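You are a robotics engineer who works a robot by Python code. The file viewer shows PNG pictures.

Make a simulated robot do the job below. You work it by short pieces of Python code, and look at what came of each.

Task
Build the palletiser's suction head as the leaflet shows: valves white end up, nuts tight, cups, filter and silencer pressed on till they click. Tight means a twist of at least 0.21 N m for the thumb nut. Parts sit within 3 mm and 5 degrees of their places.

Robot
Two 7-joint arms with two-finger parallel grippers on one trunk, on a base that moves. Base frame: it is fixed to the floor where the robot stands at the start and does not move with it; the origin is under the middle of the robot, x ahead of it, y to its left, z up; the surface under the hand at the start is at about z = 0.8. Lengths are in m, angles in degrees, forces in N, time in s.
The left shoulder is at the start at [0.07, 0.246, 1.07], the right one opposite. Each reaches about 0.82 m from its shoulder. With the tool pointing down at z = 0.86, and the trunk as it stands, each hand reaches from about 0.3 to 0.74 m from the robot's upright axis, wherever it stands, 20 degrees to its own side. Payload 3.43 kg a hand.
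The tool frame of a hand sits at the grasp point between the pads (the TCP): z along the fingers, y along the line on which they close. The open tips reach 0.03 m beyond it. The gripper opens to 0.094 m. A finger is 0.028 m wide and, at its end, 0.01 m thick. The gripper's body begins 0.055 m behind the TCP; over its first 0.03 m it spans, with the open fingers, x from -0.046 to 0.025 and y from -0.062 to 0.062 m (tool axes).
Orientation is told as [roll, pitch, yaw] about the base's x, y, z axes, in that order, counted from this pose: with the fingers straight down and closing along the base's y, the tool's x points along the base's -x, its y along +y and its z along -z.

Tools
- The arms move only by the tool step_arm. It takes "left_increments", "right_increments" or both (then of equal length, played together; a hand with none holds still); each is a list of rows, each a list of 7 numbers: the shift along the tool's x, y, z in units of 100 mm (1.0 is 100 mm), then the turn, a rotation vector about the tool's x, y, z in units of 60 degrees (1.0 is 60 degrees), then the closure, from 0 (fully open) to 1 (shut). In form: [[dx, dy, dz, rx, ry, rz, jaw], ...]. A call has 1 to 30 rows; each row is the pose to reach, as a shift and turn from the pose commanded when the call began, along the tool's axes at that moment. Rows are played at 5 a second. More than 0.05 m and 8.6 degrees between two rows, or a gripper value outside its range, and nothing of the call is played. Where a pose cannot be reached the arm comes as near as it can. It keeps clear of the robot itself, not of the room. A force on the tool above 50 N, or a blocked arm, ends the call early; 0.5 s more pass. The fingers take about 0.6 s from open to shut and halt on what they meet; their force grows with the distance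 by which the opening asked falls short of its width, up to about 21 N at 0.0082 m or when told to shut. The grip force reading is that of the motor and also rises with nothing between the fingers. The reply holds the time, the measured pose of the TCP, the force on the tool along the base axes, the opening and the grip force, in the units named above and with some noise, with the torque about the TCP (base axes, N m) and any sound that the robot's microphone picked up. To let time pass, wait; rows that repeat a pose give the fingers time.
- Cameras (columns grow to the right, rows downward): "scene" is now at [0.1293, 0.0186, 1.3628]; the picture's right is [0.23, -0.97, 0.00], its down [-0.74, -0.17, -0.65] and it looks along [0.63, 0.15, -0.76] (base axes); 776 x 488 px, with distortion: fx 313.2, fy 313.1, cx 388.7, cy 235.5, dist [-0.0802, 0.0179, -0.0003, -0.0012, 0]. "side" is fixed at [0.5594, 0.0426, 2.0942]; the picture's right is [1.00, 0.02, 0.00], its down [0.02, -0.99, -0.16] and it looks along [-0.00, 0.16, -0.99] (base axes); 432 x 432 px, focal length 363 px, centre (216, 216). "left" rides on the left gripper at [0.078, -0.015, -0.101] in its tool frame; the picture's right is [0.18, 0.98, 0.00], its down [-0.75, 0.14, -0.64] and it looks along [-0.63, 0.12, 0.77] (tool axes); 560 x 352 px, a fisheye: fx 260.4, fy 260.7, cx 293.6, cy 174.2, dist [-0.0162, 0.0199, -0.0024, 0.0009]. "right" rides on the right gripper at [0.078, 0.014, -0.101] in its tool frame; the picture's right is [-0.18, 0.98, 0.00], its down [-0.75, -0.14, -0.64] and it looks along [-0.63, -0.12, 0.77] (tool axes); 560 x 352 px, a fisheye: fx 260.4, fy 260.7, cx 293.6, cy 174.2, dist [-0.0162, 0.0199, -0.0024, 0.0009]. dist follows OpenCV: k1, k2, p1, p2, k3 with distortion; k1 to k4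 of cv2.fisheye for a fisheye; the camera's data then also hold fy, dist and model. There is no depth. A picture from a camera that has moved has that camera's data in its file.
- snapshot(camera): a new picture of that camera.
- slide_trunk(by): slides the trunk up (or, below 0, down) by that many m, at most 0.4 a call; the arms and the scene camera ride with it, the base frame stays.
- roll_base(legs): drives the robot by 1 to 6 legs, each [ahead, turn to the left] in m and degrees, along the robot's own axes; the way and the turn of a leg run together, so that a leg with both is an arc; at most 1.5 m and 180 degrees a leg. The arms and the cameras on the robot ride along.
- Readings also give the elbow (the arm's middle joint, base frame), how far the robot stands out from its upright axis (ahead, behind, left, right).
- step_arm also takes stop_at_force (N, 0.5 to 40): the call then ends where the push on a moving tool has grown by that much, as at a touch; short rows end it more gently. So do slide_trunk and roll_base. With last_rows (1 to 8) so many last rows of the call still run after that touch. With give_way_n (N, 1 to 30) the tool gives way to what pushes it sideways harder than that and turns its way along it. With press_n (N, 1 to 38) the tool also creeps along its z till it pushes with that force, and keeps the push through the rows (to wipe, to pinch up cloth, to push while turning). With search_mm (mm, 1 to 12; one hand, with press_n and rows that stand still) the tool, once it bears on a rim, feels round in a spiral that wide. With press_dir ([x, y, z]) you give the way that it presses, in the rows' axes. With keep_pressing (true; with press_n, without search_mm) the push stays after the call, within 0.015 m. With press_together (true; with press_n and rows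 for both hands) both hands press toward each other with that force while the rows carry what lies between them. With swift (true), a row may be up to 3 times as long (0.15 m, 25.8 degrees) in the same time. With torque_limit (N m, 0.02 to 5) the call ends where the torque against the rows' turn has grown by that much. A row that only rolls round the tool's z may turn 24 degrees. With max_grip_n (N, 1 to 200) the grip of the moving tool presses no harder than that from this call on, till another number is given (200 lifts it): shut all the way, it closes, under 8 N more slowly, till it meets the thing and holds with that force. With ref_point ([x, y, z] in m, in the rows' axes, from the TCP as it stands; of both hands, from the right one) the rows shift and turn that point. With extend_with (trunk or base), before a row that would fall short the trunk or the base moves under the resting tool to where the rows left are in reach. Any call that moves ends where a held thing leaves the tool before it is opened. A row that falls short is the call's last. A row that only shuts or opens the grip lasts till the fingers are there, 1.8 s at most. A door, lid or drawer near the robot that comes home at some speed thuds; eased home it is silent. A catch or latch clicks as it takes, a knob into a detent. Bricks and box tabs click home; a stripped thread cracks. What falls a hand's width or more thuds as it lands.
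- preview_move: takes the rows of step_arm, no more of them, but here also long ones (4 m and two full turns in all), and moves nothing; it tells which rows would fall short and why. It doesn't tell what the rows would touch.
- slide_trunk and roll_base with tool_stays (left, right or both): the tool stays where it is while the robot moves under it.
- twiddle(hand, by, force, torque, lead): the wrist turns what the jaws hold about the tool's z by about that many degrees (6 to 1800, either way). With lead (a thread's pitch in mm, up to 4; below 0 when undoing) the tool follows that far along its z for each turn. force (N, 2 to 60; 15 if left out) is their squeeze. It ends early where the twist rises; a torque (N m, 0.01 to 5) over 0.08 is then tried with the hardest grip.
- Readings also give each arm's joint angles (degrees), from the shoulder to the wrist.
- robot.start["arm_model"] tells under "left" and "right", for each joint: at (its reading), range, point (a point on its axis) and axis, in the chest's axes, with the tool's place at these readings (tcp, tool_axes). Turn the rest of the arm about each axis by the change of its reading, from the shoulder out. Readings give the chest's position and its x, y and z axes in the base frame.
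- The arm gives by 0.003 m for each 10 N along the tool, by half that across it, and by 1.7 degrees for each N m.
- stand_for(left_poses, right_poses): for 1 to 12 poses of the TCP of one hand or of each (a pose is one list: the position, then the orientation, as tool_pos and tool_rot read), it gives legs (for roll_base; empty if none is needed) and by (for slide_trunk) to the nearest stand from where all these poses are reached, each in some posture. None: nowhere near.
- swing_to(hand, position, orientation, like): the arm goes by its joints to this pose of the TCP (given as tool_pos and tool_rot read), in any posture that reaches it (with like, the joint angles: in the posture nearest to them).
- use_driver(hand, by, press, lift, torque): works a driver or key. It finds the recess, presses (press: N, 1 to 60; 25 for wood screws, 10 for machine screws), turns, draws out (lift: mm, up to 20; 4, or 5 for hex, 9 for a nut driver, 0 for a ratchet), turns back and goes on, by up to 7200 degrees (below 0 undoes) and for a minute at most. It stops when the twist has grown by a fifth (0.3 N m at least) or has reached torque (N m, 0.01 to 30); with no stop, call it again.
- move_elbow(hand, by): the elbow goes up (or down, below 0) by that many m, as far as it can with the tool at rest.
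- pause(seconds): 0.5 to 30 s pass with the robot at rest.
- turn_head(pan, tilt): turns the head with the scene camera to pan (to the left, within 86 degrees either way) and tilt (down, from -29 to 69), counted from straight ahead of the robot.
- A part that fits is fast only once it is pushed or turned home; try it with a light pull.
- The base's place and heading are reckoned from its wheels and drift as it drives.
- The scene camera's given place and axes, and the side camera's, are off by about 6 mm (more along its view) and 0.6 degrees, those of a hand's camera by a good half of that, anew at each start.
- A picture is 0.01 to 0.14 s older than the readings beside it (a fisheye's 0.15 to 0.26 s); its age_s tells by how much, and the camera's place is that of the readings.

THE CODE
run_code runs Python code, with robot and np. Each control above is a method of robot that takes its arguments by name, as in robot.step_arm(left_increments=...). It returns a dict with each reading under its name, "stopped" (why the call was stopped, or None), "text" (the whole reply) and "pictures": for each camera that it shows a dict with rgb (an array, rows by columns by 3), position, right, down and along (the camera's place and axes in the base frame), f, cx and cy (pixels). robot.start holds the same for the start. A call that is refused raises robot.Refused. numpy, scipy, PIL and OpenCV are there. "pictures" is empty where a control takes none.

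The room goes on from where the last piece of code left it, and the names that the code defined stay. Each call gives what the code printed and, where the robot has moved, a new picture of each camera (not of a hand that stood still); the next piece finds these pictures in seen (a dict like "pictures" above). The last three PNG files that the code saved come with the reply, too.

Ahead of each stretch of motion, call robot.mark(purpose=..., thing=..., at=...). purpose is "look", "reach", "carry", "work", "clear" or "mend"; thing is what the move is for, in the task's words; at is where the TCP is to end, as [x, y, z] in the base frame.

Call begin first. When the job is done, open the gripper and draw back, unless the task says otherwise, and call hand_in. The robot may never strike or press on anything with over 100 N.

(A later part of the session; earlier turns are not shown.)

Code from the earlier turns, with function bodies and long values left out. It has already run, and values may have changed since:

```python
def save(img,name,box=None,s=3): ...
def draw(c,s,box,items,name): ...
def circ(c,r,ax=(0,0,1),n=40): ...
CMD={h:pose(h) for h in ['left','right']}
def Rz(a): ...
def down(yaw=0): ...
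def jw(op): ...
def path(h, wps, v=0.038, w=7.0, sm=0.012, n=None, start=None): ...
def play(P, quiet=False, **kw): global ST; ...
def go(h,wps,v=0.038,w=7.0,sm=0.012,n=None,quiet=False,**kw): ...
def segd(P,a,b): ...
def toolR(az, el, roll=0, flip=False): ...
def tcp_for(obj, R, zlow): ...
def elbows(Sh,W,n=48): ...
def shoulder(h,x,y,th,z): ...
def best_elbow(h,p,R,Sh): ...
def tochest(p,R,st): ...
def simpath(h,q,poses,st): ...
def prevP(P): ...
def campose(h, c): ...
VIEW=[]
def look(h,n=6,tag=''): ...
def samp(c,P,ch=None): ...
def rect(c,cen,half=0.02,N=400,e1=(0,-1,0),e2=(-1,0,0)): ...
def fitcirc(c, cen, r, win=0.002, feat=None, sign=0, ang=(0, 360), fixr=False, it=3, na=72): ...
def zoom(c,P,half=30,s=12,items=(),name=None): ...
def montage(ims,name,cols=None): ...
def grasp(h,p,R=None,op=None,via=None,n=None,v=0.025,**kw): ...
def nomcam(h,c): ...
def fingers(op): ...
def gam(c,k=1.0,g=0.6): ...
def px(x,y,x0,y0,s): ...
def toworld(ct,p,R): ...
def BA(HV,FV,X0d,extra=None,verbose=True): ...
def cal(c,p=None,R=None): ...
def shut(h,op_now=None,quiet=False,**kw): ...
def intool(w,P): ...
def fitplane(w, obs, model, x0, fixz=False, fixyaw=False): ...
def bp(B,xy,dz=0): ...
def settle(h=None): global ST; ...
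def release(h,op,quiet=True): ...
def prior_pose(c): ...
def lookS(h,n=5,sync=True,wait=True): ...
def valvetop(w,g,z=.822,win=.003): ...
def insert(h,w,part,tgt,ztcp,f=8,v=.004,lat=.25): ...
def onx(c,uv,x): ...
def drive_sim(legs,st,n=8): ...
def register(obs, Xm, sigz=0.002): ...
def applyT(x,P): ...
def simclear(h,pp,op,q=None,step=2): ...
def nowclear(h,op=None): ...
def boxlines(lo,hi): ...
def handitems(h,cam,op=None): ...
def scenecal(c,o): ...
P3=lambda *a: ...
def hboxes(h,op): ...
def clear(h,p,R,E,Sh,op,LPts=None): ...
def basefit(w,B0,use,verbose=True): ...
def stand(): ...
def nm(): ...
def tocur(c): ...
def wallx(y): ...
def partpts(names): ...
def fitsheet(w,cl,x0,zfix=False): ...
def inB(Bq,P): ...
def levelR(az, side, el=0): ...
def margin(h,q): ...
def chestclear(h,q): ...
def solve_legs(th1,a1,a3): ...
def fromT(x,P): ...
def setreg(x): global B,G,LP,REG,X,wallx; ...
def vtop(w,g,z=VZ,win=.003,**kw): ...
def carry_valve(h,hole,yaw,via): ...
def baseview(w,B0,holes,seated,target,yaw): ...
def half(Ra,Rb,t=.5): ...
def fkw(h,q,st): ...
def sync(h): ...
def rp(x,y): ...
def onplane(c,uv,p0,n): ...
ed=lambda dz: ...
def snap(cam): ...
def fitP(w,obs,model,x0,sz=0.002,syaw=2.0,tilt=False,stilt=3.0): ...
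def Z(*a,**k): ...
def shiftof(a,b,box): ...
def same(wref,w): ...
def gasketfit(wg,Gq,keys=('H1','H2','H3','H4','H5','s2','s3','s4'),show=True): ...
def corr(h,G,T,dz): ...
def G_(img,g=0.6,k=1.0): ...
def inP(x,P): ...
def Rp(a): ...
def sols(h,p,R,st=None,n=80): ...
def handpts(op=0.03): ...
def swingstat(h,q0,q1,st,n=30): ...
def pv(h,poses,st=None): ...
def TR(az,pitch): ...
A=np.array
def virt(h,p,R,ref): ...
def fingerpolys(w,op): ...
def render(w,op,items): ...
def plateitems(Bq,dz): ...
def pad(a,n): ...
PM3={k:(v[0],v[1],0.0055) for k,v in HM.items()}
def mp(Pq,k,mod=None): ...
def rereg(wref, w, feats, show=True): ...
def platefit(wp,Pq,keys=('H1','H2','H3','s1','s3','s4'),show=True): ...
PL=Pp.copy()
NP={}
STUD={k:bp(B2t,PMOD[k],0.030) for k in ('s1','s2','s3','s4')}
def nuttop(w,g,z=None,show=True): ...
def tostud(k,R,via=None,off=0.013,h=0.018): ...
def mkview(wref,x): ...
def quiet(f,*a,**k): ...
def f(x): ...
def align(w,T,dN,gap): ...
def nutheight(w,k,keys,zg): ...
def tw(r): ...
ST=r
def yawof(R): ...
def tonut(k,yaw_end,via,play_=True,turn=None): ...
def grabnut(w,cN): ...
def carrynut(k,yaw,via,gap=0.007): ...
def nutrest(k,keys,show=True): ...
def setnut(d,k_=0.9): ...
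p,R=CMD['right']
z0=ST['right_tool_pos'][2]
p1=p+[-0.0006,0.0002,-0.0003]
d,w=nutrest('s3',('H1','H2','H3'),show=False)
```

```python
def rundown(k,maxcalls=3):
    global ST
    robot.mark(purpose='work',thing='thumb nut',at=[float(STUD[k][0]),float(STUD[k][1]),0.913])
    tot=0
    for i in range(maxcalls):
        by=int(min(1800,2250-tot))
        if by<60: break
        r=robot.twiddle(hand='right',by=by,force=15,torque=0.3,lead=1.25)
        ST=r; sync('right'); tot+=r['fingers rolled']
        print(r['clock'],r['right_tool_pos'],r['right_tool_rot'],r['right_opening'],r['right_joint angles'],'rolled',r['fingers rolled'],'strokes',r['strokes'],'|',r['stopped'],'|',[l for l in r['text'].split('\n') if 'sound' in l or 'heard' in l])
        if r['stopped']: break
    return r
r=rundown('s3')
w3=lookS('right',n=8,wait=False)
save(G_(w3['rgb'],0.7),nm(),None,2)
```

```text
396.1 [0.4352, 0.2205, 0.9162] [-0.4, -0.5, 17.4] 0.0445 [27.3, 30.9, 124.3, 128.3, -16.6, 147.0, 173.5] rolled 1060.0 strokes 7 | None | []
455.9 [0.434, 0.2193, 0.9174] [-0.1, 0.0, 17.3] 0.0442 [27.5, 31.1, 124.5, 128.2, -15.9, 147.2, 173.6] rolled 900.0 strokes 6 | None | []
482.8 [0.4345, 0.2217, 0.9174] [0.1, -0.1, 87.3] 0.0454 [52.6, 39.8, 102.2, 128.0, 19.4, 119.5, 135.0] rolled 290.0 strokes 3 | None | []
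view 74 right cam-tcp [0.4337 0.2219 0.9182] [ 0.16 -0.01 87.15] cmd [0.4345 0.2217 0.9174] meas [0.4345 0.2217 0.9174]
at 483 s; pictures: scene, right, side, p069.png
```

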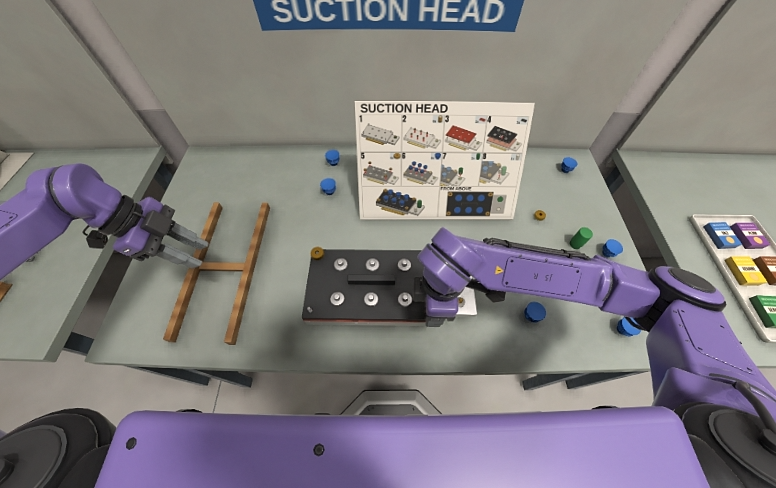

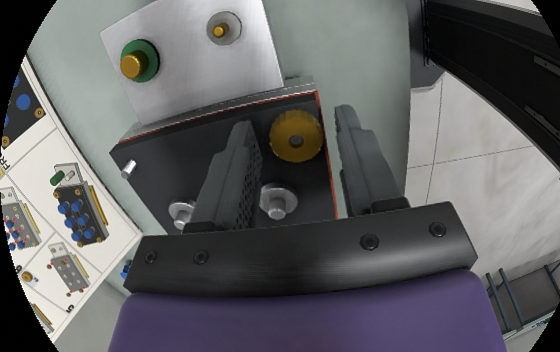

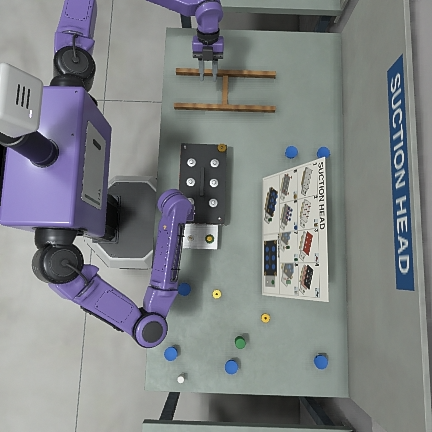

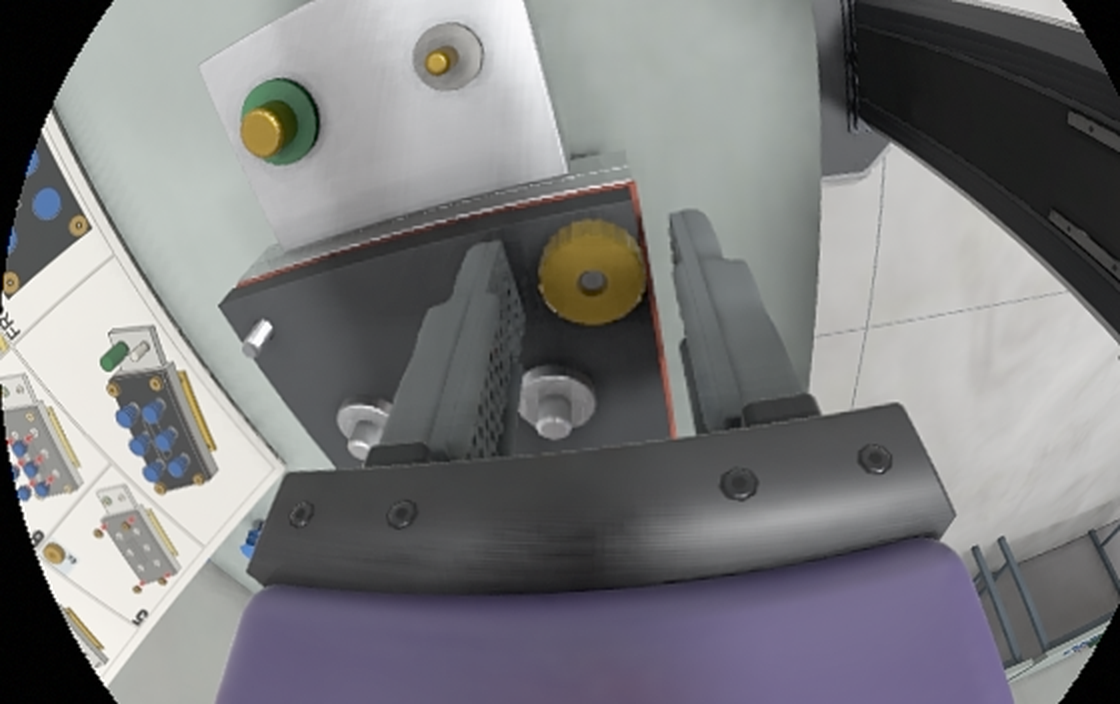

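```python
wA=cal(VIEW[68]); wB=w3; wC=cal(VIEW[67]); wD=cal(VIEW[65])
ims=[]
for v in (wD,wC,wA,wB):
    g=v['tcp']+v['R']@A([0,0,0.02])
    ims.append(Z({**v,'rgb':G_(v['rgb'],0.7)},g,half=36,s=10))
montage(ims,nm(),2)
it=[]
for k in ('c3','c4'): it.append((A([bp(PL,(np.sign(PM3[k][0])*a,np.sign(PM3[k][1])*b),0) for a,b in ((.06,.14),(.08,.14),(.08,.12))]),(255,255,0),'l'))
for k in ('H3','H6'): it.append((circ(mp(PL,k),0.0142),(0,255,0),'l'))
it+=[(circ(STUD['s4'],0.003),(0,255,0),'l'),(circ(STUD['s3'],0.003),(0,255,255),'l'),(circ(STUD['s3'],0.0143),(0,255,255),'l')]
draw({**wB,'rgb':G_(wB['rgb'],0.7)},6,(100,60,340,240),it,nm())
```

```text
at 483 s; pictures: p070.png, p071.png
```

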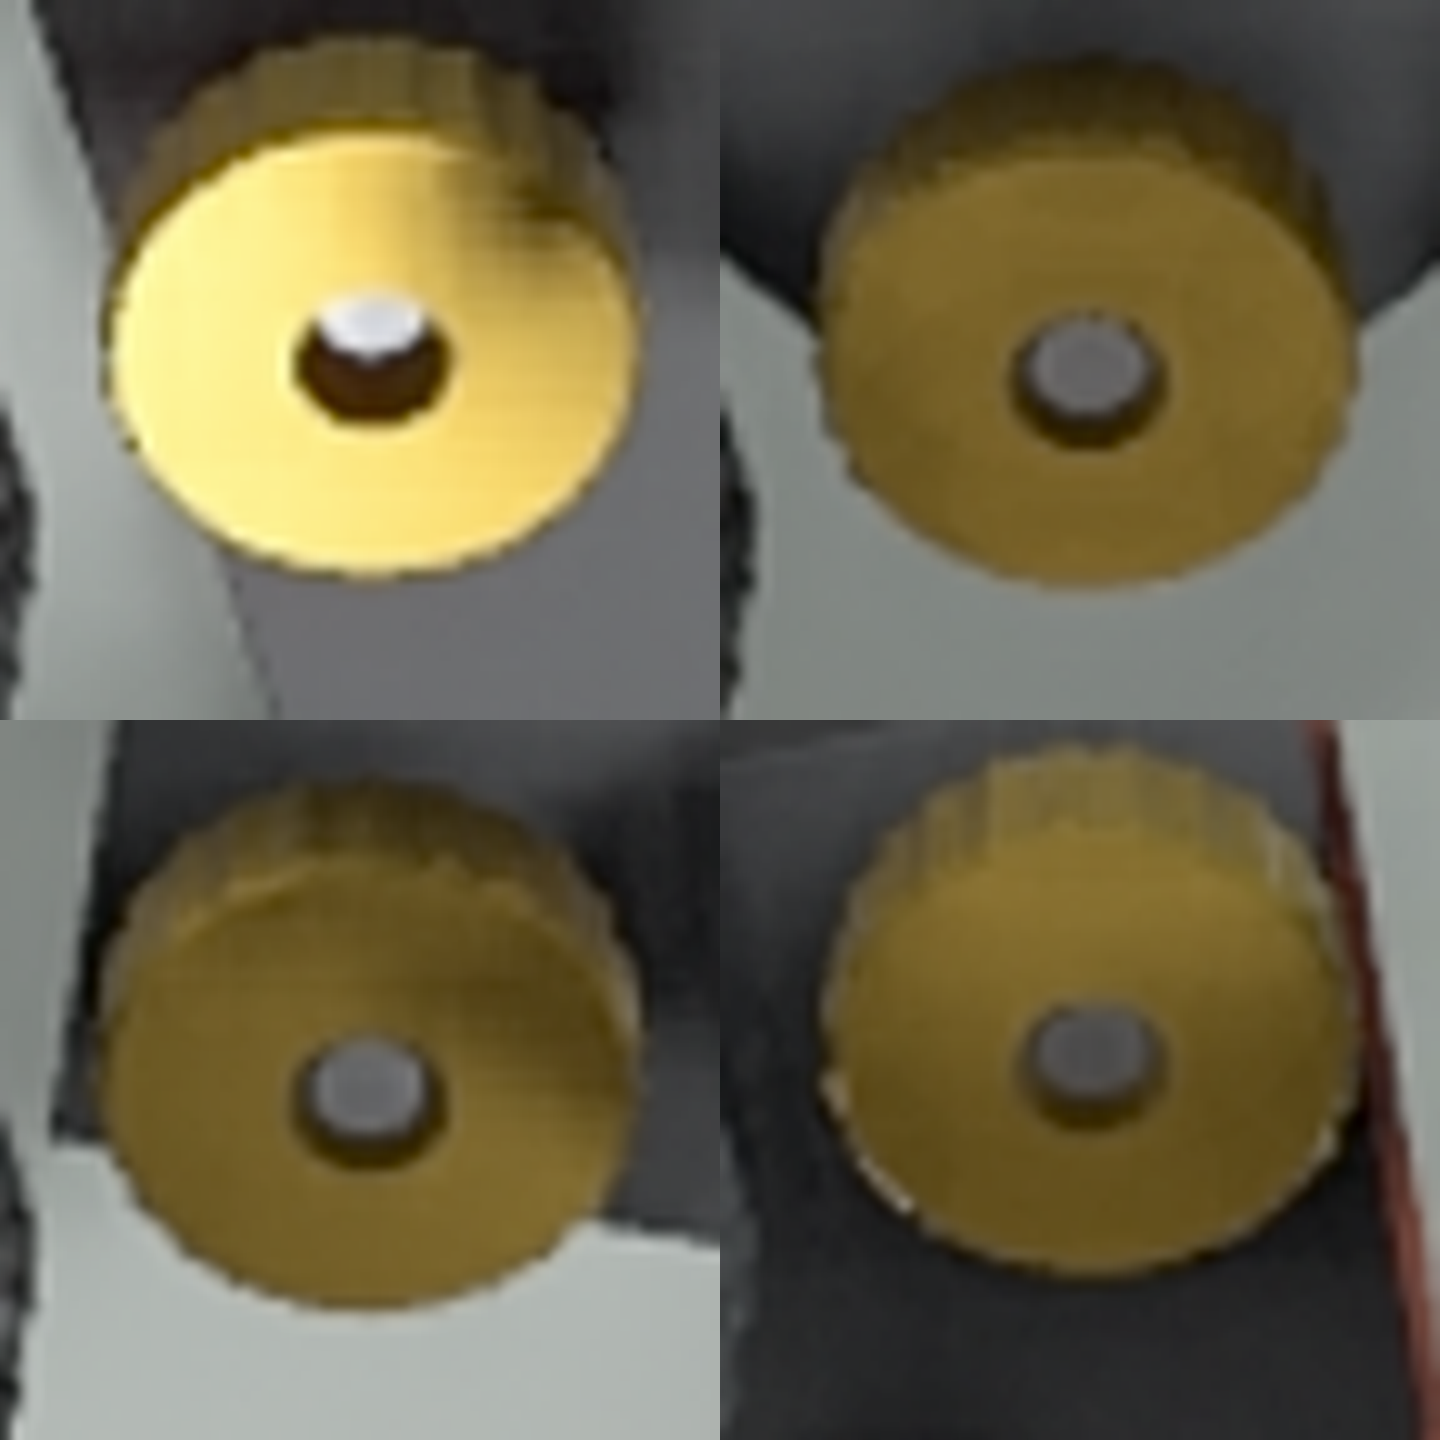

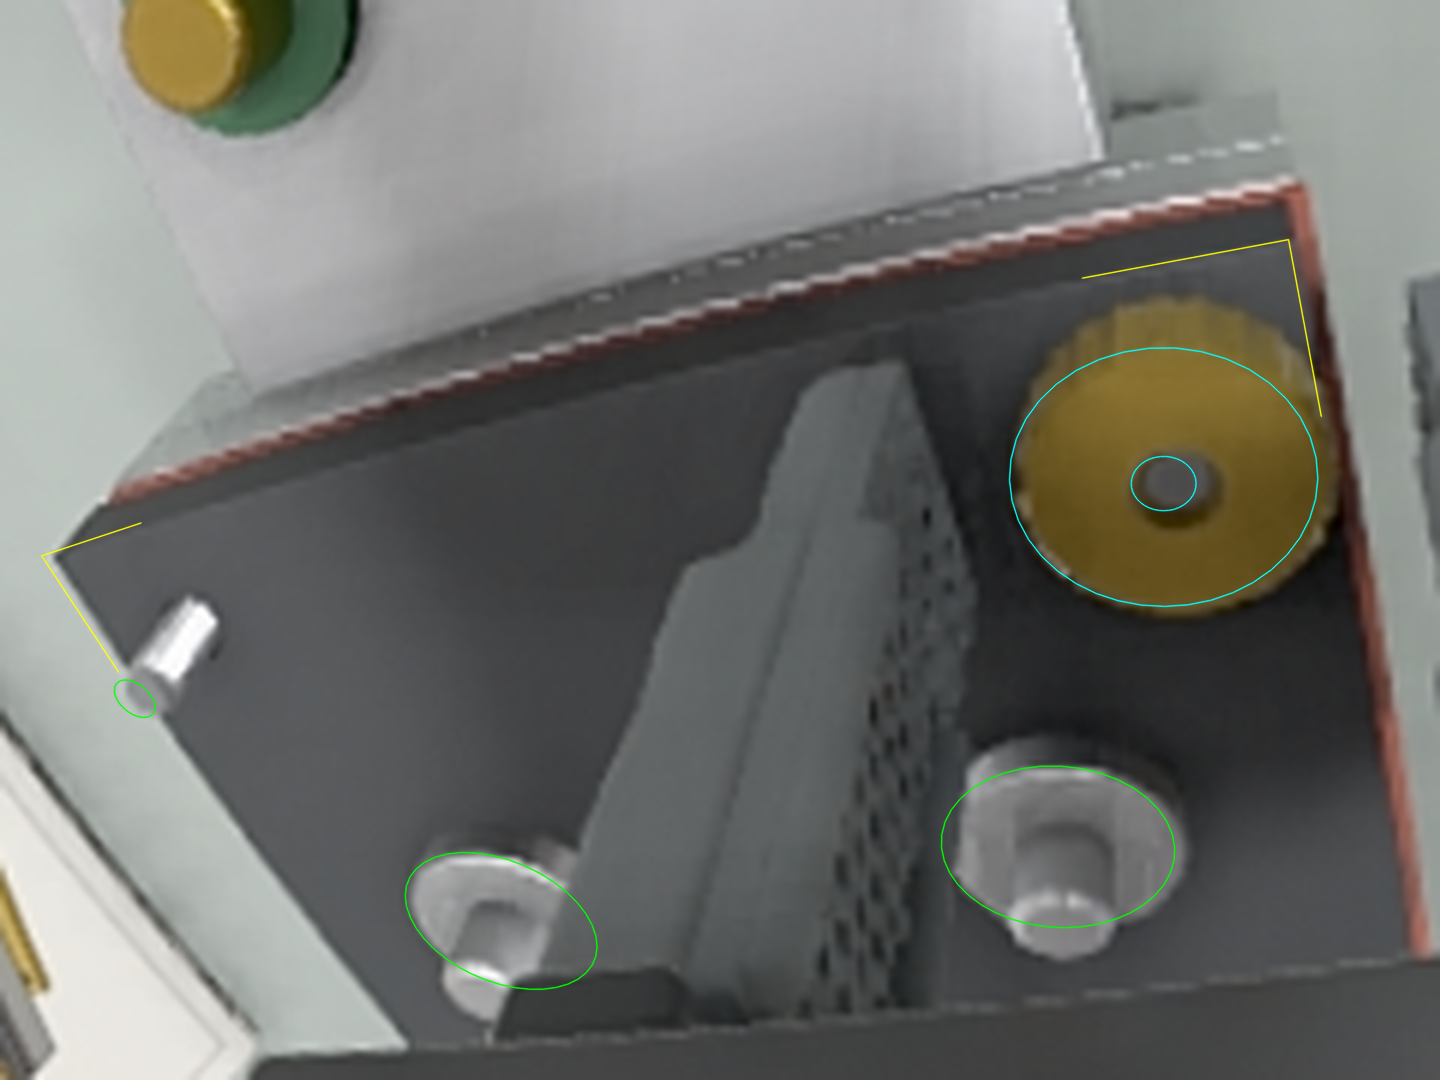

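```python
print([k for k in r.keys()])
print(r['text'][-400:])
cH=nuttop(w3,w3['tcp']+w3['R']@A([0,0,0.0235]),show=False); dT=intool(w3,cH); print(dT)
p,R=CMD['right']; y0=yawof(R)
pc=p+R@A([dT[0],dT[1],0.0042])
j2=jw(0.040)
rows=[(p,down(y0+20*i),j2) for i in range(1,6)]
rows=[(p,R@Rz(-20*i),j2) for i in range(1,6)]
Re=down(y0+110)
rows+=path('right',[(pc,Re,j2)],start=(p,rows[-1][1],j2),v=0.003)
prevP({'right':rows})
```

```text
['stopped', 'text', 'clock', 'left_tool_pos', 'left_tool_rot', 'left_ft_force', 'left_mean force', 'left_ft_torque', 'left_opening', 'left_gripper_force', 'left_joint angles', 'left_elbow', 'right_tool_pos', 'right_tool_rot', 'right_ft_force', 'right_mean force', 'right_ft_torque', 'right_opening', 'right_gripper_force', 'right_joint angles', 'right_elbow', 'trunk travel left (down, up)', 'robot x, y, heading', 'stands out', 'chest position', 'chest axes', 'head pan, tilt', 'fingers rolled', 'strokes', 'pictures']
2.6, 39.8, 102.2, 128.0, 19.4, 119.5, 135.0]
right_elbow: [0.3686, -0.107, 1.0863]
trunk travel left (down, up): [-0.804, 0.036]
robot x, y, heading: [0.1073, 0.3044, -0.5]
stands out: [0.462, 0.272, 0.596, 0.477]
chest position: [0.1052, 0.304, 1.2233]
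chest axes: [[1.0, -0.0069, -0.0002], [0.0069, 1.0, -0.0002], [0.0002, 0.0002, 1.0]]
head pan, tilt: [-0.1, 58.0]
fingers rolled: 290.0
strokes: 3
nut [0.4342 0.2228 0.8943] 0.0043 8e-05 outer [0.4334 0.2203 0.8943] 0.0161
[-0.0009 -0.0001  0.0235]
Traceback (most recent call last):
  File "code136", line 10, in <module>
    rows+=path('right',[(pc,Re,j2)],start=(p,rows[-1][1],j2),v=0.003)
          ~~~~^^^^^^^^^^^^^^^^^^^^^^^^^^^^^^^^^^^^^^^^^^^^^^^^^^^^^^^
  File "code8", line 17, in path
    p0,Rr=start or CMD[h];ps=[np.array(p0)];Rs=[Rr];js=[JAW[h]]
    ^^^^^
ValueError: too many values to unpack (expected 2)
at 483 s; pictures: none, as the robot has not moved
```

```python
rows=[(p,R@Rz(-20*i),j2) for i in range(1,6)]
rows+=path('right',[(pc,Re,j2)],start=(p,rows[-1][1]),v=0.003)
rows=[(a,b,j2) for a,b,_ in rows]
robot.mark(purpose='work',thing='thumb nut',at=[float(v) for v in pc])
r=play({'right':rows})
r=shut('right')
p,R=CMD['right']
r=play({'right':[(p+R@A([0,0,0.00125*5*i/360]),R@Rz(5*i),1.0) for i in range(1,25)]},torque_limit=0.3)
print(r['text'][-500:])
print(r['right_ft_torque'])
```

```text
right pos [0.434  0.2229 0.9128] rot [0.4, 0.1, -163.0] F [0.6, -0.2, -0.2] T [0.03, 0.04, 0.0] open 0.0404 0.0 q [73.1, 40.0, 82.6, 127.6, 37.0, 101.2, 40.9]
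  t 484.9 chest [0.1051, 0.304, 1.2232] stopped: None | right joints allow a turn about the tool's z of: [200.0, -230.0]
right pos [0.4343 0.2226 0.9115] rot [0.3, 0.1, -162.9] F [-0.2, -1.5, -0.3] T [-0.04, -0.02, -0.01] open 0.0293 21.0 q [73.2, 40.1, 82.5, 127.6, 37.0, 101.2, 40.8]
  t 485.8 chest [0.105, 0.3038, 1.2232] stopped: None | right joints allow a turn about the tool's z of: [200.0, -230.0]
right pos [0.4347 0.2227 0.9118] rot [0.3, 0.2, -174.4] F [-1.3, -2.0, -0.3] T [-0.02, -0.02, -0.17] open 0.0286 19.8 q [71.7, 40.2, 84.0, 127.5, 35.7, 102.5, 51.3]
  t 487.1 chest [0.1045, 0.3036, 1.2232] stopped: stopped in row 5 (right hand): the torque grew by the amount asked; the commanded pose is now the measured one | right joints allow a turn about the tool's z of: [190.0, -250.0] / stopped in row 5 (right hand): the torque grew by the amount asked; the commanded pose is now the measured one
]
right_elbow: [0.3995, -0.1081, 1.1461]
right joints allow a turn about the tool's z of: [190.0, -250.0]
trunk travel left (down, up): [-0.804, 0.036]
robot x, y, heading: [0.1073, 0.3044, -0.5]
stands out: [0.461, 0.272, 0.595, 0.475]
chest position: [0.1045, 0.3036, 1.2232]
chest axes: [[1.0, -0.007, 0.0004], [0.007, 1.0, 0.0002], [-0.0004, -0.0002, 1.0]]
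head pan, tilt: [-0.1, 58.0]
stopped in row 5 (right hand): the torque grew by the amount asked; the commanded pose is now the measured one
[-0.02, -0.02, -0.17]
at 487 s; pictures: scene, right, side
```

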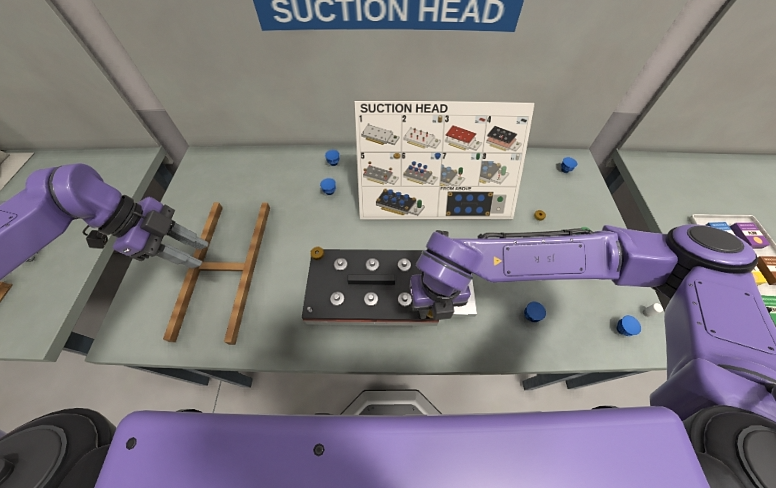

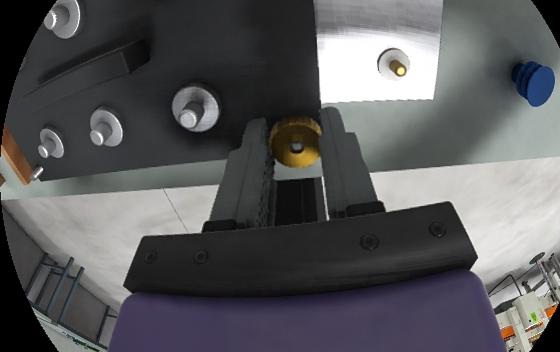

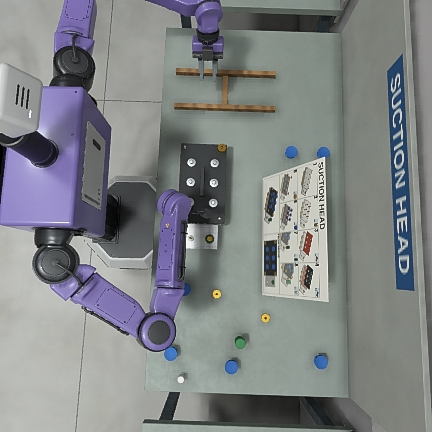

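```python
def holdtest(maxdeg=14,step=1.0,goal=0.27):
    tot=0
    while tot<maxdeg:
        p,R=CMD['right']; R2=R@Rz(step); tot+=step
        r=play({'right':[(p,R2,1.0),(p,R2,1.0)]},quiet=True)
        tz=r['right_ft_torque'][2]
        print(tot,r['right_tool_rot'],r['right_ft_torque'],r['right_opening'],r['right_ft_force'],[l for l in r['text'].split('\n') if 'crack' in l])
        if tz>goal: break
    return tz
holdtest(6,1.0)
```

```text
1.0 [0.3, 0.2, -174.4] [0.06, 0.02, 0.25] 0.0286 [-3.0, -2.0, -0.6] []
2.0 [0.4, 0.0, -175.2] [-0.03, 0.03, 0.32] 0.0286 [-3.1, -3.7, 0.1] []
at 488 s; pictures: scene, side
```

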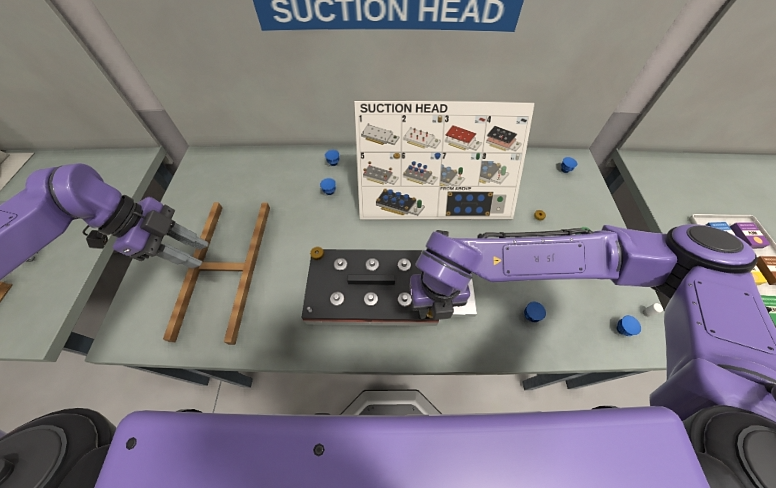

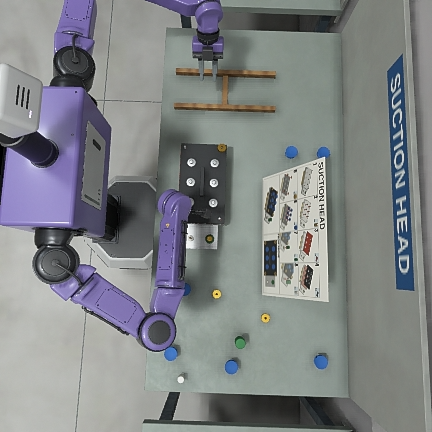

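```python
def align(w,T,dN,gap):
    p,R=CMD['right']
    c=w['tcp']+w['R']@(dN+A([-0.0009,0,0]))
    return p+A([T[0]-c[0],T[1]-c[1],T[2]+gap+0.016-c[2]])
robot.mark(purpose='reach',thing='thumb nut',at=[0.5567,-0.034,0.834])
r=release('right',0.046)
pp=tonut('N2',178,[(0.48,0.13,0.96),(0.548,-0.015,0.925)])
r=play({'right':pp})
w=lookS('right',n=6)
cN=nuttop(w,NP['N2'],show=False); print(intool(w,cN))
dN,wgrip=grabnut(w,cN)
```

```text
right pos [ 0.5602 -0.0336  0.8777] rot [-0.3, 0.3, 178.5] F [-0.3, 0.6, -0.5] T [-0.02, 0.05, 0.03] open 0.0454 0.1 q [71.2, 69.6, 86.0, 105.6, 53.1, 84.1, 15.2]
  t 492.0 chest [0.106, 0.304, 1.2255] stopped: None | right joints allow a turn about the tool's z of: [160.0, -190.0]
view 75 right cam-tcp [ 0.5576 -0.034   0.8784] [ -0.08   0.39 178.42] cmd [ 0.5567 -0.034   0.876 ] meas [ 0.5595 -0.035   0.8783]
nut [ 0.5557 -0.0345  0.8157] 0.0043 8e-05 outer [ 0.5558 -0.0345  0.8157] 0.0141
[-0.0033  0.0002  0.0626]
right pos [ 0.5569 -0.0341  0.8338] rot [-0.3, 0.4, 178.4] F [0.1, -0.4, 0.6] T [-0.01, -0.03, 0.02] open 0.0454 0.1 q [67.3, 67.0, 84.0, 101.7, 53.0, 77.2, 17.8]
  t 494.0 chest [0.106, 0.304, 1.2255] stopped: None | right joints allow a turn about the tool's z of: [160.0, -190.0]
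right pos [ 0.5568 -0.0339  0.8337] rot [-0.3, 0.4, 178.4] F [0.5, -1.1, 0.9] T [0.02, 0.0, 0.01] open 0.029 20.1 q [67.2, 67.0, 84.0, 101.7, 53.0, 77.2, 17.9]
  t 495.1 chest [0.1059, 0.304, 1.2255] stopped: None | right joints allow a turn about the tool's z of: [160.0, -190.0]
view 76 right cam-tcp [ 0.5551 -0.0342  0.833 ] [ -0.2    0.33 178.31] cmd [ 0.5556 -0.0345  0.8344] meas [ 0.5568 -0.0339  0.8337]
nut [ 0.5569 -0.0341  0.8155] 0.0043 4e-05 outer [ 0.5572 -0.0337  0.8155] 0.0141
in hand [0.0008 0.0001 0.0178]
at 495 s; pictures: scene, right, side, p072.png
```

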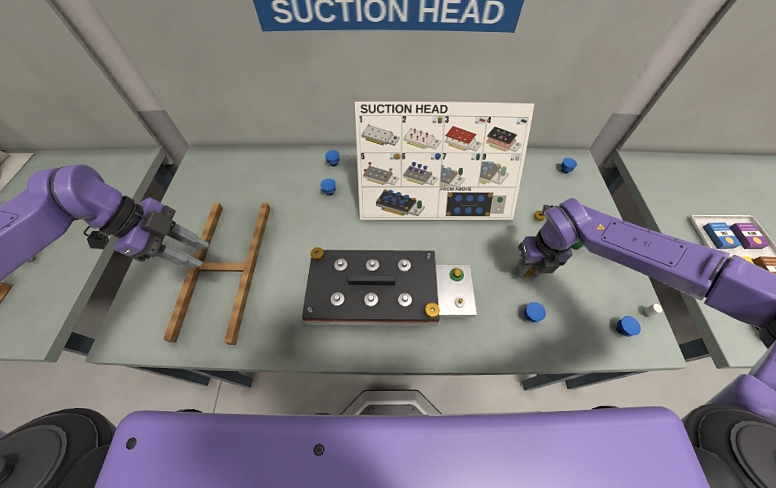

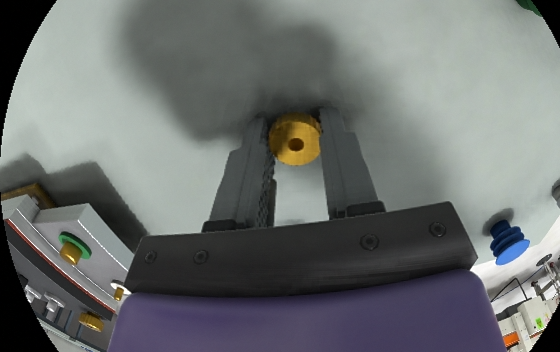

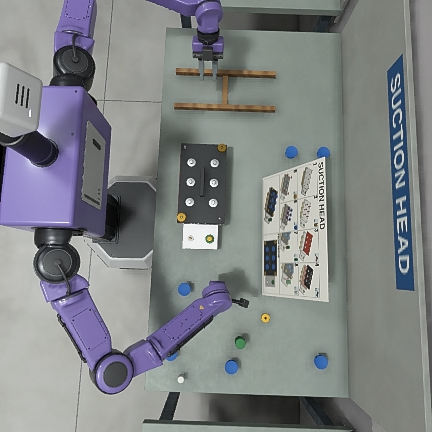

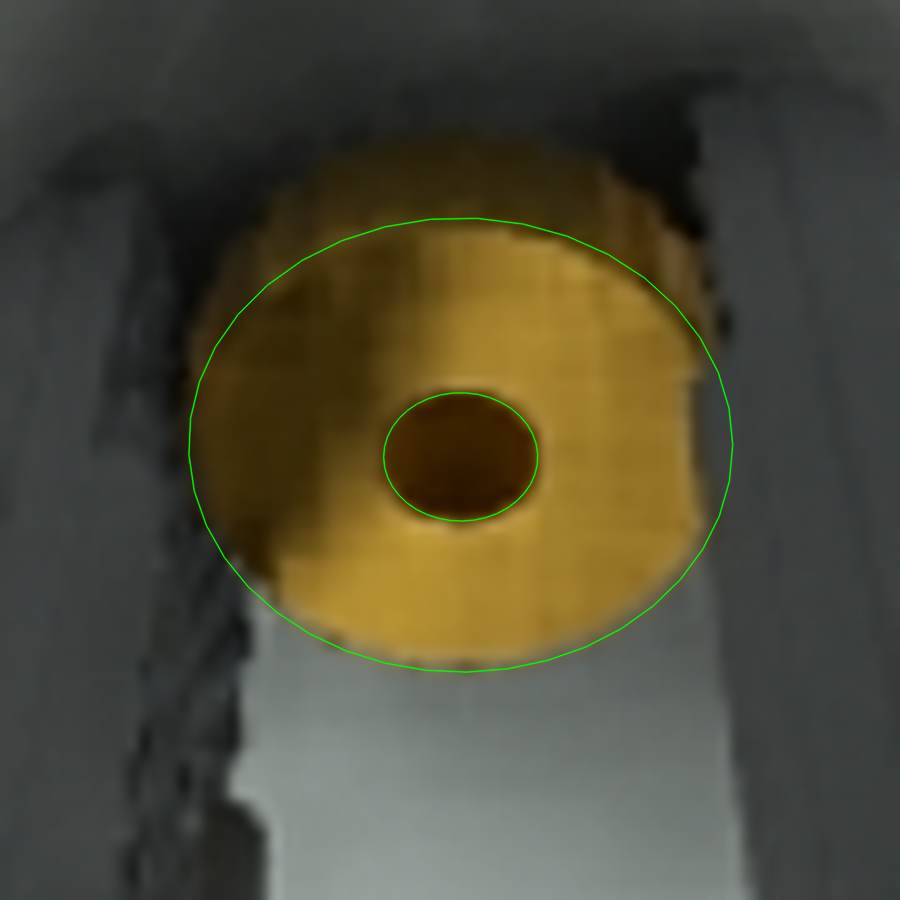

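```python
r=carrynut('s1',178,[(0.54,0.02,0.94),(0.49,0.18,0.962),(0.448,0.43,0.96)],gap=0.007)
d,w=nutrest('s1',('H1','H2','H3'))
```

```text
right pos [0.4401 0.4712 0.9329] rot [0.1, -0.4, 177.9] F [0.3, 0.3, 0.4] T [-0.01, -0.01, 0.0] open 0.029 20.2 q [73.2, -10.4, 86.6, 84.1, 40.0, 107.0, 62.9]
  t 499.4 chest [0.1062, 0.304, 1.225] stopped: None | right joints allow a turn about the tool's z of: [140.0, -240.0]
view 77 right cam-tcp [0.4387 0.4727 0.9333] [  0.27  -0.35 177.89] cmd [0.4398 0.4703 0.9334] meas [0.4402 0.4712 0.9327]
H1 [0. 0. 0.] 0.0139 8e-05
H2 [0. 0. 0.] 0.0139 6e-05
H3 [-0. -0.  0.] 0.0139 7e-05
[ 0.5014  0.3448  0.8789 -1.0975 -0.      0.    ] [-0.   -0.    0.01  0.   -0.   -0.  ]
[ 0.5014  0.3448  0.8788 -1.0939 -0.01   -0.0001] [-0. -0.  0.  0. -0. -0.]
nut [0.4402 0.4718 0.9152] 0.0042 7e-05 outer [0.4402 0.4721 0.9152] 0.014
in hand [0.0009 0.     0.0178]
rest [-0.0002 -0.0022 -0.0059]
at 500 s; pictures: scene, right, side, p073.png
```

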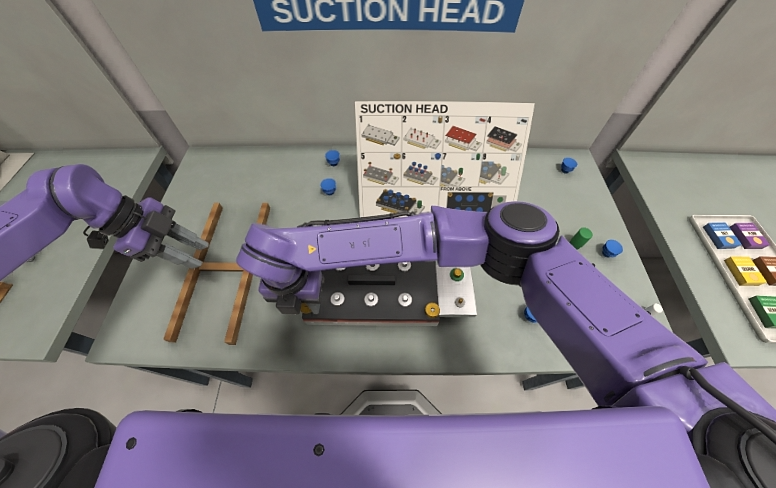

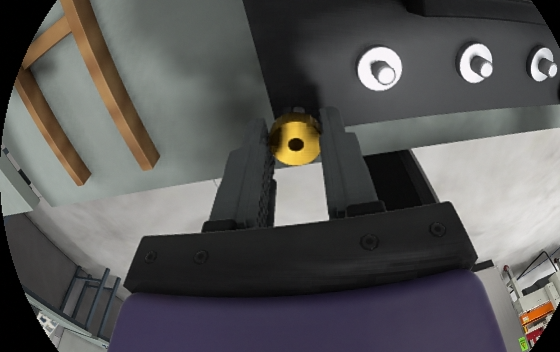

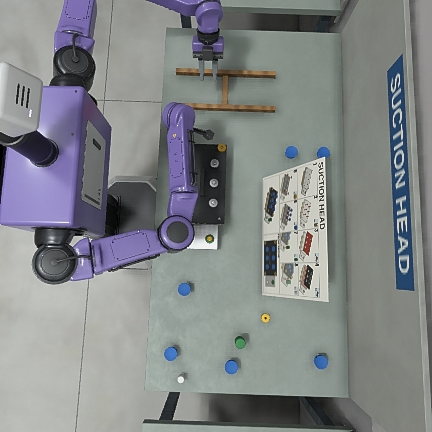

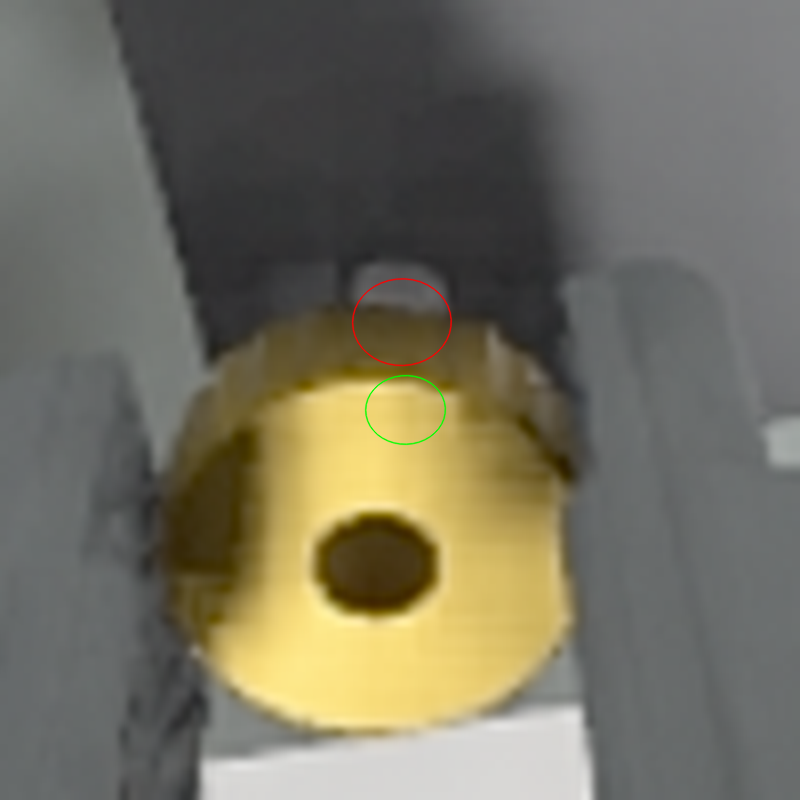

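```python
def setnut(d,k_=0.75):
    p,R=CMD['right']; z0=ST['right_tool_pos'][2]
    p1=p+[d[0]*k_,d[1]*k_,-0.001]
    r=go('right',[(p1,R,1.0),(A([p1[0],p1[1],p[2]+d[2]-0.0135]),R,1.0)],v=0.0016,sm=0.001,stop_at_force=9)
    dep=z0-ST['right_tool_pos'][2]+d[2]
    print('depth on stud %.1f mm'%(dep*1000), ST['right_ft_force'])
    return dep
dep=setnut(d)
d2,w=nutrest('s1',('H1','H2','H3'),show=False)
```

```text
right pos [0.4395 0.4702 0.9188] rot [0.1, -0.5, 177.9] F [-2.2, -1.0, -0.1] T [-0.04, 0.03, 0.02] open 0.029 20.2 q [71.4, -10.0, 86.2, 83.8, 38.6, 106.4, 62.7]
  t 503.3 chest [0.1061, 0.305, 1.2228] stopped: stopped in row 14 (right hand): the force on the tool changed by as much as was asked; the commanded pose now lies on the row's line, as far along as the tool got | right joints allow a turn about the tool's z of: [140.0, -240.0] / stopped in row 14 (right hand): the force on the tool changed by as much as was asked; the commanded pose now lies on the row's line, as far along as the tool got
depth on stud 8.0 mm [-2.2, -1.0, -0.1]
view 78 right cam-tcp [0.439  0.4691 0.9195] [  0.29  -0.49 177.85] cmd [0.4395 0.4702 0.9188] meas [0.4395 0.4702 0.9187]
H1 [ 0. -0.  0.] 0.0139 6e-05
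H2 [-0.  0.  0.] 0.0139 4e-05
H3 [-0.     -0.0001  0.    ] 0.0141 7e-05
[ 0.5015  0.3449  0.879  -1.08   -0.      0.    ] [-0.02  0.02  0.08 -0.04 -0.06  0.01]
[ 0.5014  0.3448  0.8788 -1.0342 -0.1177 -0.0013] [-0.01  0.02  0.02 -0.04 -0.02  0.02]
nut [0.44   0.4695 0.9013] 0.0042 7e-05 outer [0.4401 0.4698 0.9013] 0.0139
in hand [0.0009 0.0001 0.0178]
rest [0.     0.0001 0.0081]
at 504 s; pictures: scene, right, side
```

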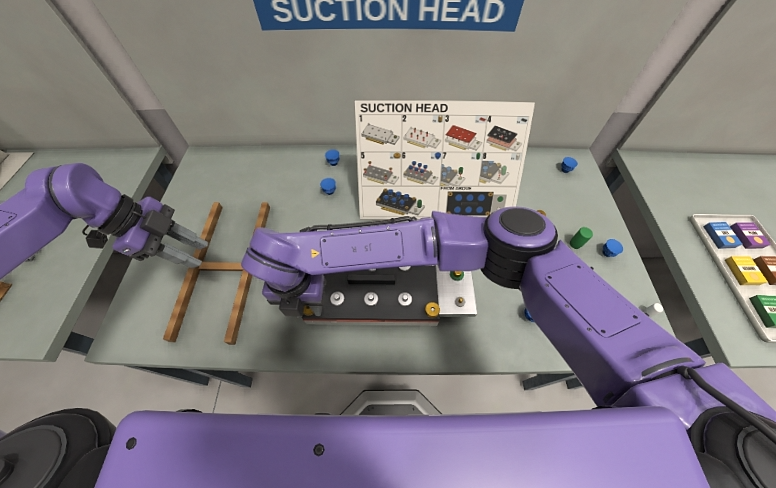

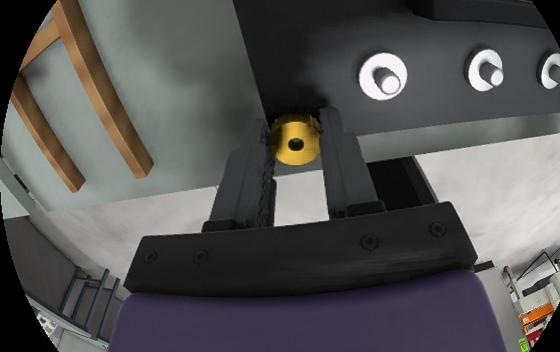

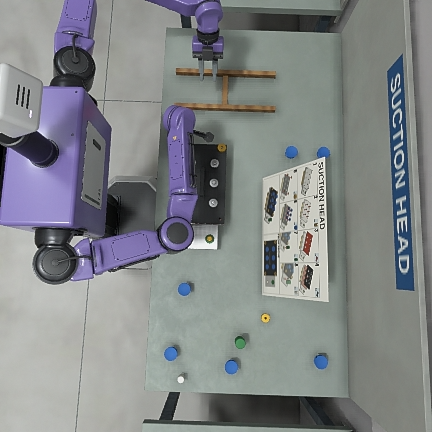

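```python
def twd(by,force=15):
    global ST
    r=robot.twiddle(hand='right',by=by,force=force,torque=0.3,lead=1.25)
    ST=r; sync('right')
    print(r['clock'],r['right_tool_pos'],r['right_tool_rot'],r['right_opening'],r['right_joint angles'],'|',r['text'][r['text'].find('fingers rolled'):].replace('\n',' ; '))
    return r
def nutpic():
    w=lookS('right',n=8,wait=False)
    g=w['tcp']+w['R']@A([0,0,0.02])
    montage([Z({**v,'rgb':G_(v['rgb'],0.7)},v['tcp']+v['R']@A([0,0,0.02]),half=36,s=8) for v in (wA,w)],nm(),2)
    return w
robot.mark(purpose='work',thing='thumb nut',at=[0.44,0.47,0.913])
r=twd(1440)
w=nutpic()
```

```text
571.6 [0.4393, 0.4676, 0.9138] [0.4, 0.1, 58.2] 0.0457 [60.1, -9.6, 94.6, 84.1, 20.1, 117.9, 172.6] | fingers rolled: 1200.0 ; strokes: 8
view 79 right cam-tcp [0.4401 0.4685 0.9147] [ 0.38  0.11 58.15] cmd [0.4393 0.4676 0.9138] meas [0.4393 0.4676 0.9138]
at 572 s; pictures: scene, right, side, p074.png
```

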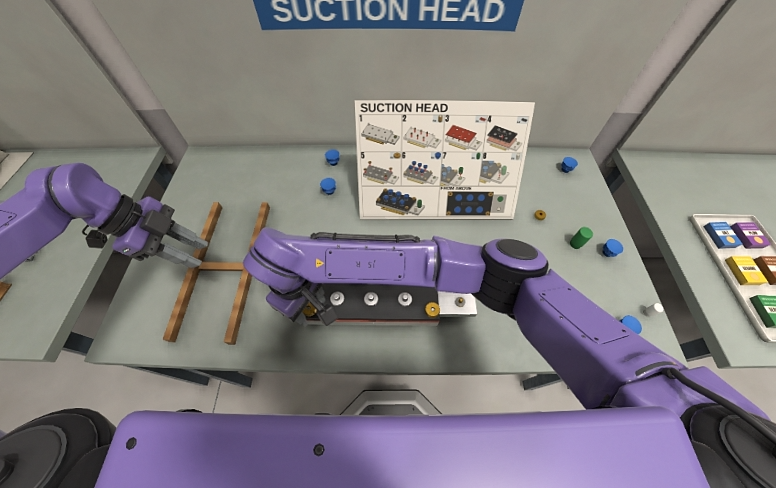

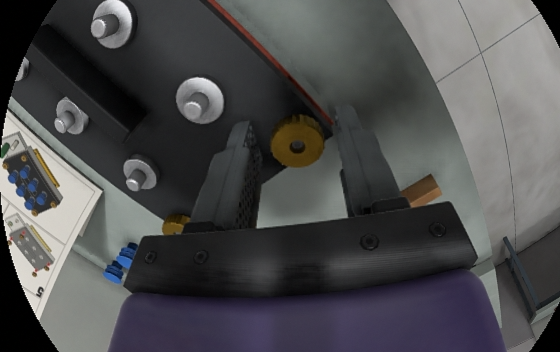

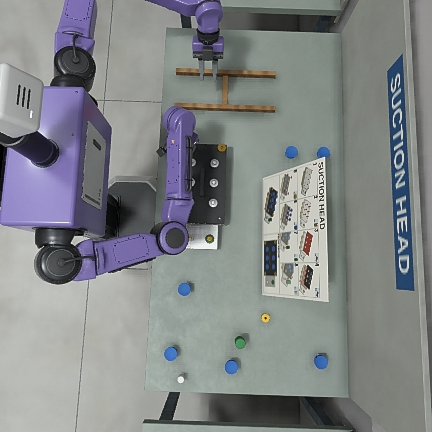

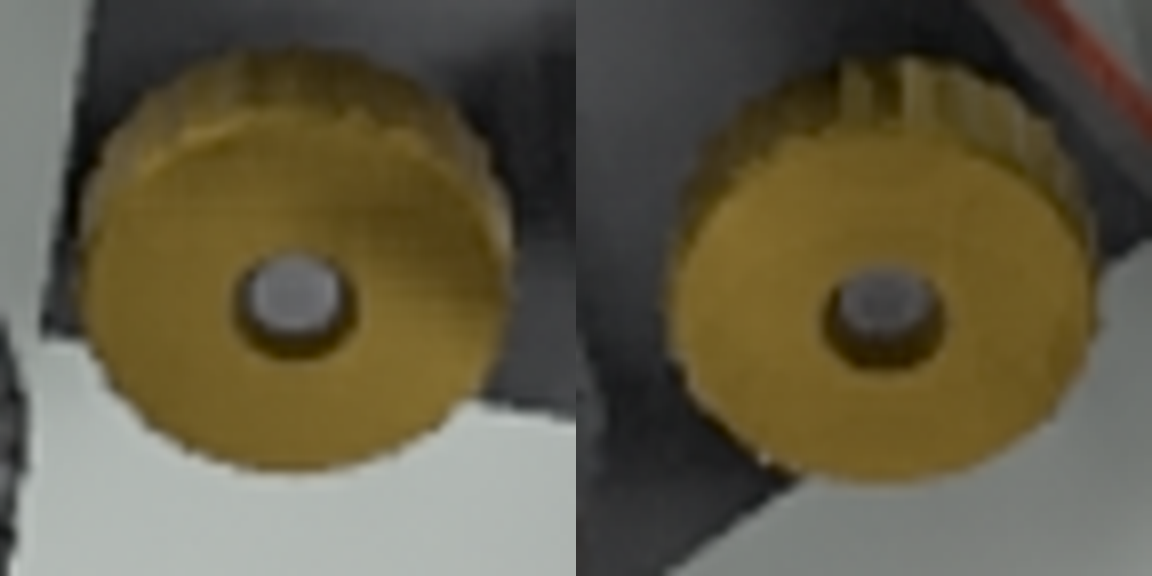

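```python
def finalstroke(w,back,ztop,j2=jw(0.040)):
    zt=(w['tcp'][2]+ST['right_tool_pos'][2])/2-ztop
    cH=nuttop(w,w['tcp']+w['R']@A([0,0,zt]),show=False); dT=intool(w,cH); print('nut in tool',dT)
    p,R=CMD['right']
    pc=p+R@A([dT[0]-0.0005,dT[1],zt-0.018])
    n=int(np.ceil((back-8)/23.5)); st_=(back-8)/n
    rows=[(p,R@Rz(-st_*i),j2) for i in range(1,n+1)]+[(pc,R@Rz(-back),j2)]*2
    r=play({'right':rows})
    r=shut('right')
    p,R=CMD['right']
    n=int((back-10)//11)
    r=play({'right':[(p+R@A([0,0,0.00125*11*i/360]),R@Rz(11*i),1.0) for i in range(1,n+1)]},torque_limit=0.13)
    return r
r=finalstroke(w,320,0.896)
```

```text
nut [0.4396 0.4692 0.8962] 0.0042 8e-05 outer [0.4394 0.4689 0.8962] 0.0143
nut in tool [-0.001   0.0006  0.018 ]
right pos [0.4391 0.471  0.9139] rot [0.0, 0.5, 18.2] F [0.2, 0.4, -0.2] T [-0.02, -0.01, 0.01] open 0.0395 0.1 q [92.1, -15.0, 68.7, 83.1, 72.2, 81.3, -125.2]
  t 575.2 chest [0.105, 0.3045, 1.2238] stopped: None | right joints allow a turn about the tool's z of: [340.0, -40.0]
right pos [0.4412 0.4696 0.9139] rot [-0.1, 0.5, 18.2] F [0.1, -3.2, 1.0] T [-0.24, 0.01, 0.0] open 0.0292 20.3 q [92.1, -15.0, 68.7, 83.1, 72.2, 81.3, -125.3]
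  t 576.3 chest [0.105, 0.3041, 1.2238] stopped: None | right joints allow a turn about the tool's z of: [340.0, -40.0]
right pos [0.4402 0.4709 0.9135] rot [0.3, -0.1, 111.8] F [-0.5, 0.1, -0.8] T [0.0, 0.0, -0.05] open 0.0293 21.3 q [66.6, -9.9, 89.1, 83.5, 31.5, 110.2, 125.6]
  t 582.0 chest [0.1061, 0.3054, 1.2224] stopped: stopped in row 26 (right hand): the torque grew by the amount asked; the commanded pose is now the measured one | right joints allow a turn about the tool's z of: [70.0, -310.0] / stopped in row 26 (right hand): the torque grew by the amount asked; the commanded pose is now the measured one
at 582 s; pictures: scene, right, side
```

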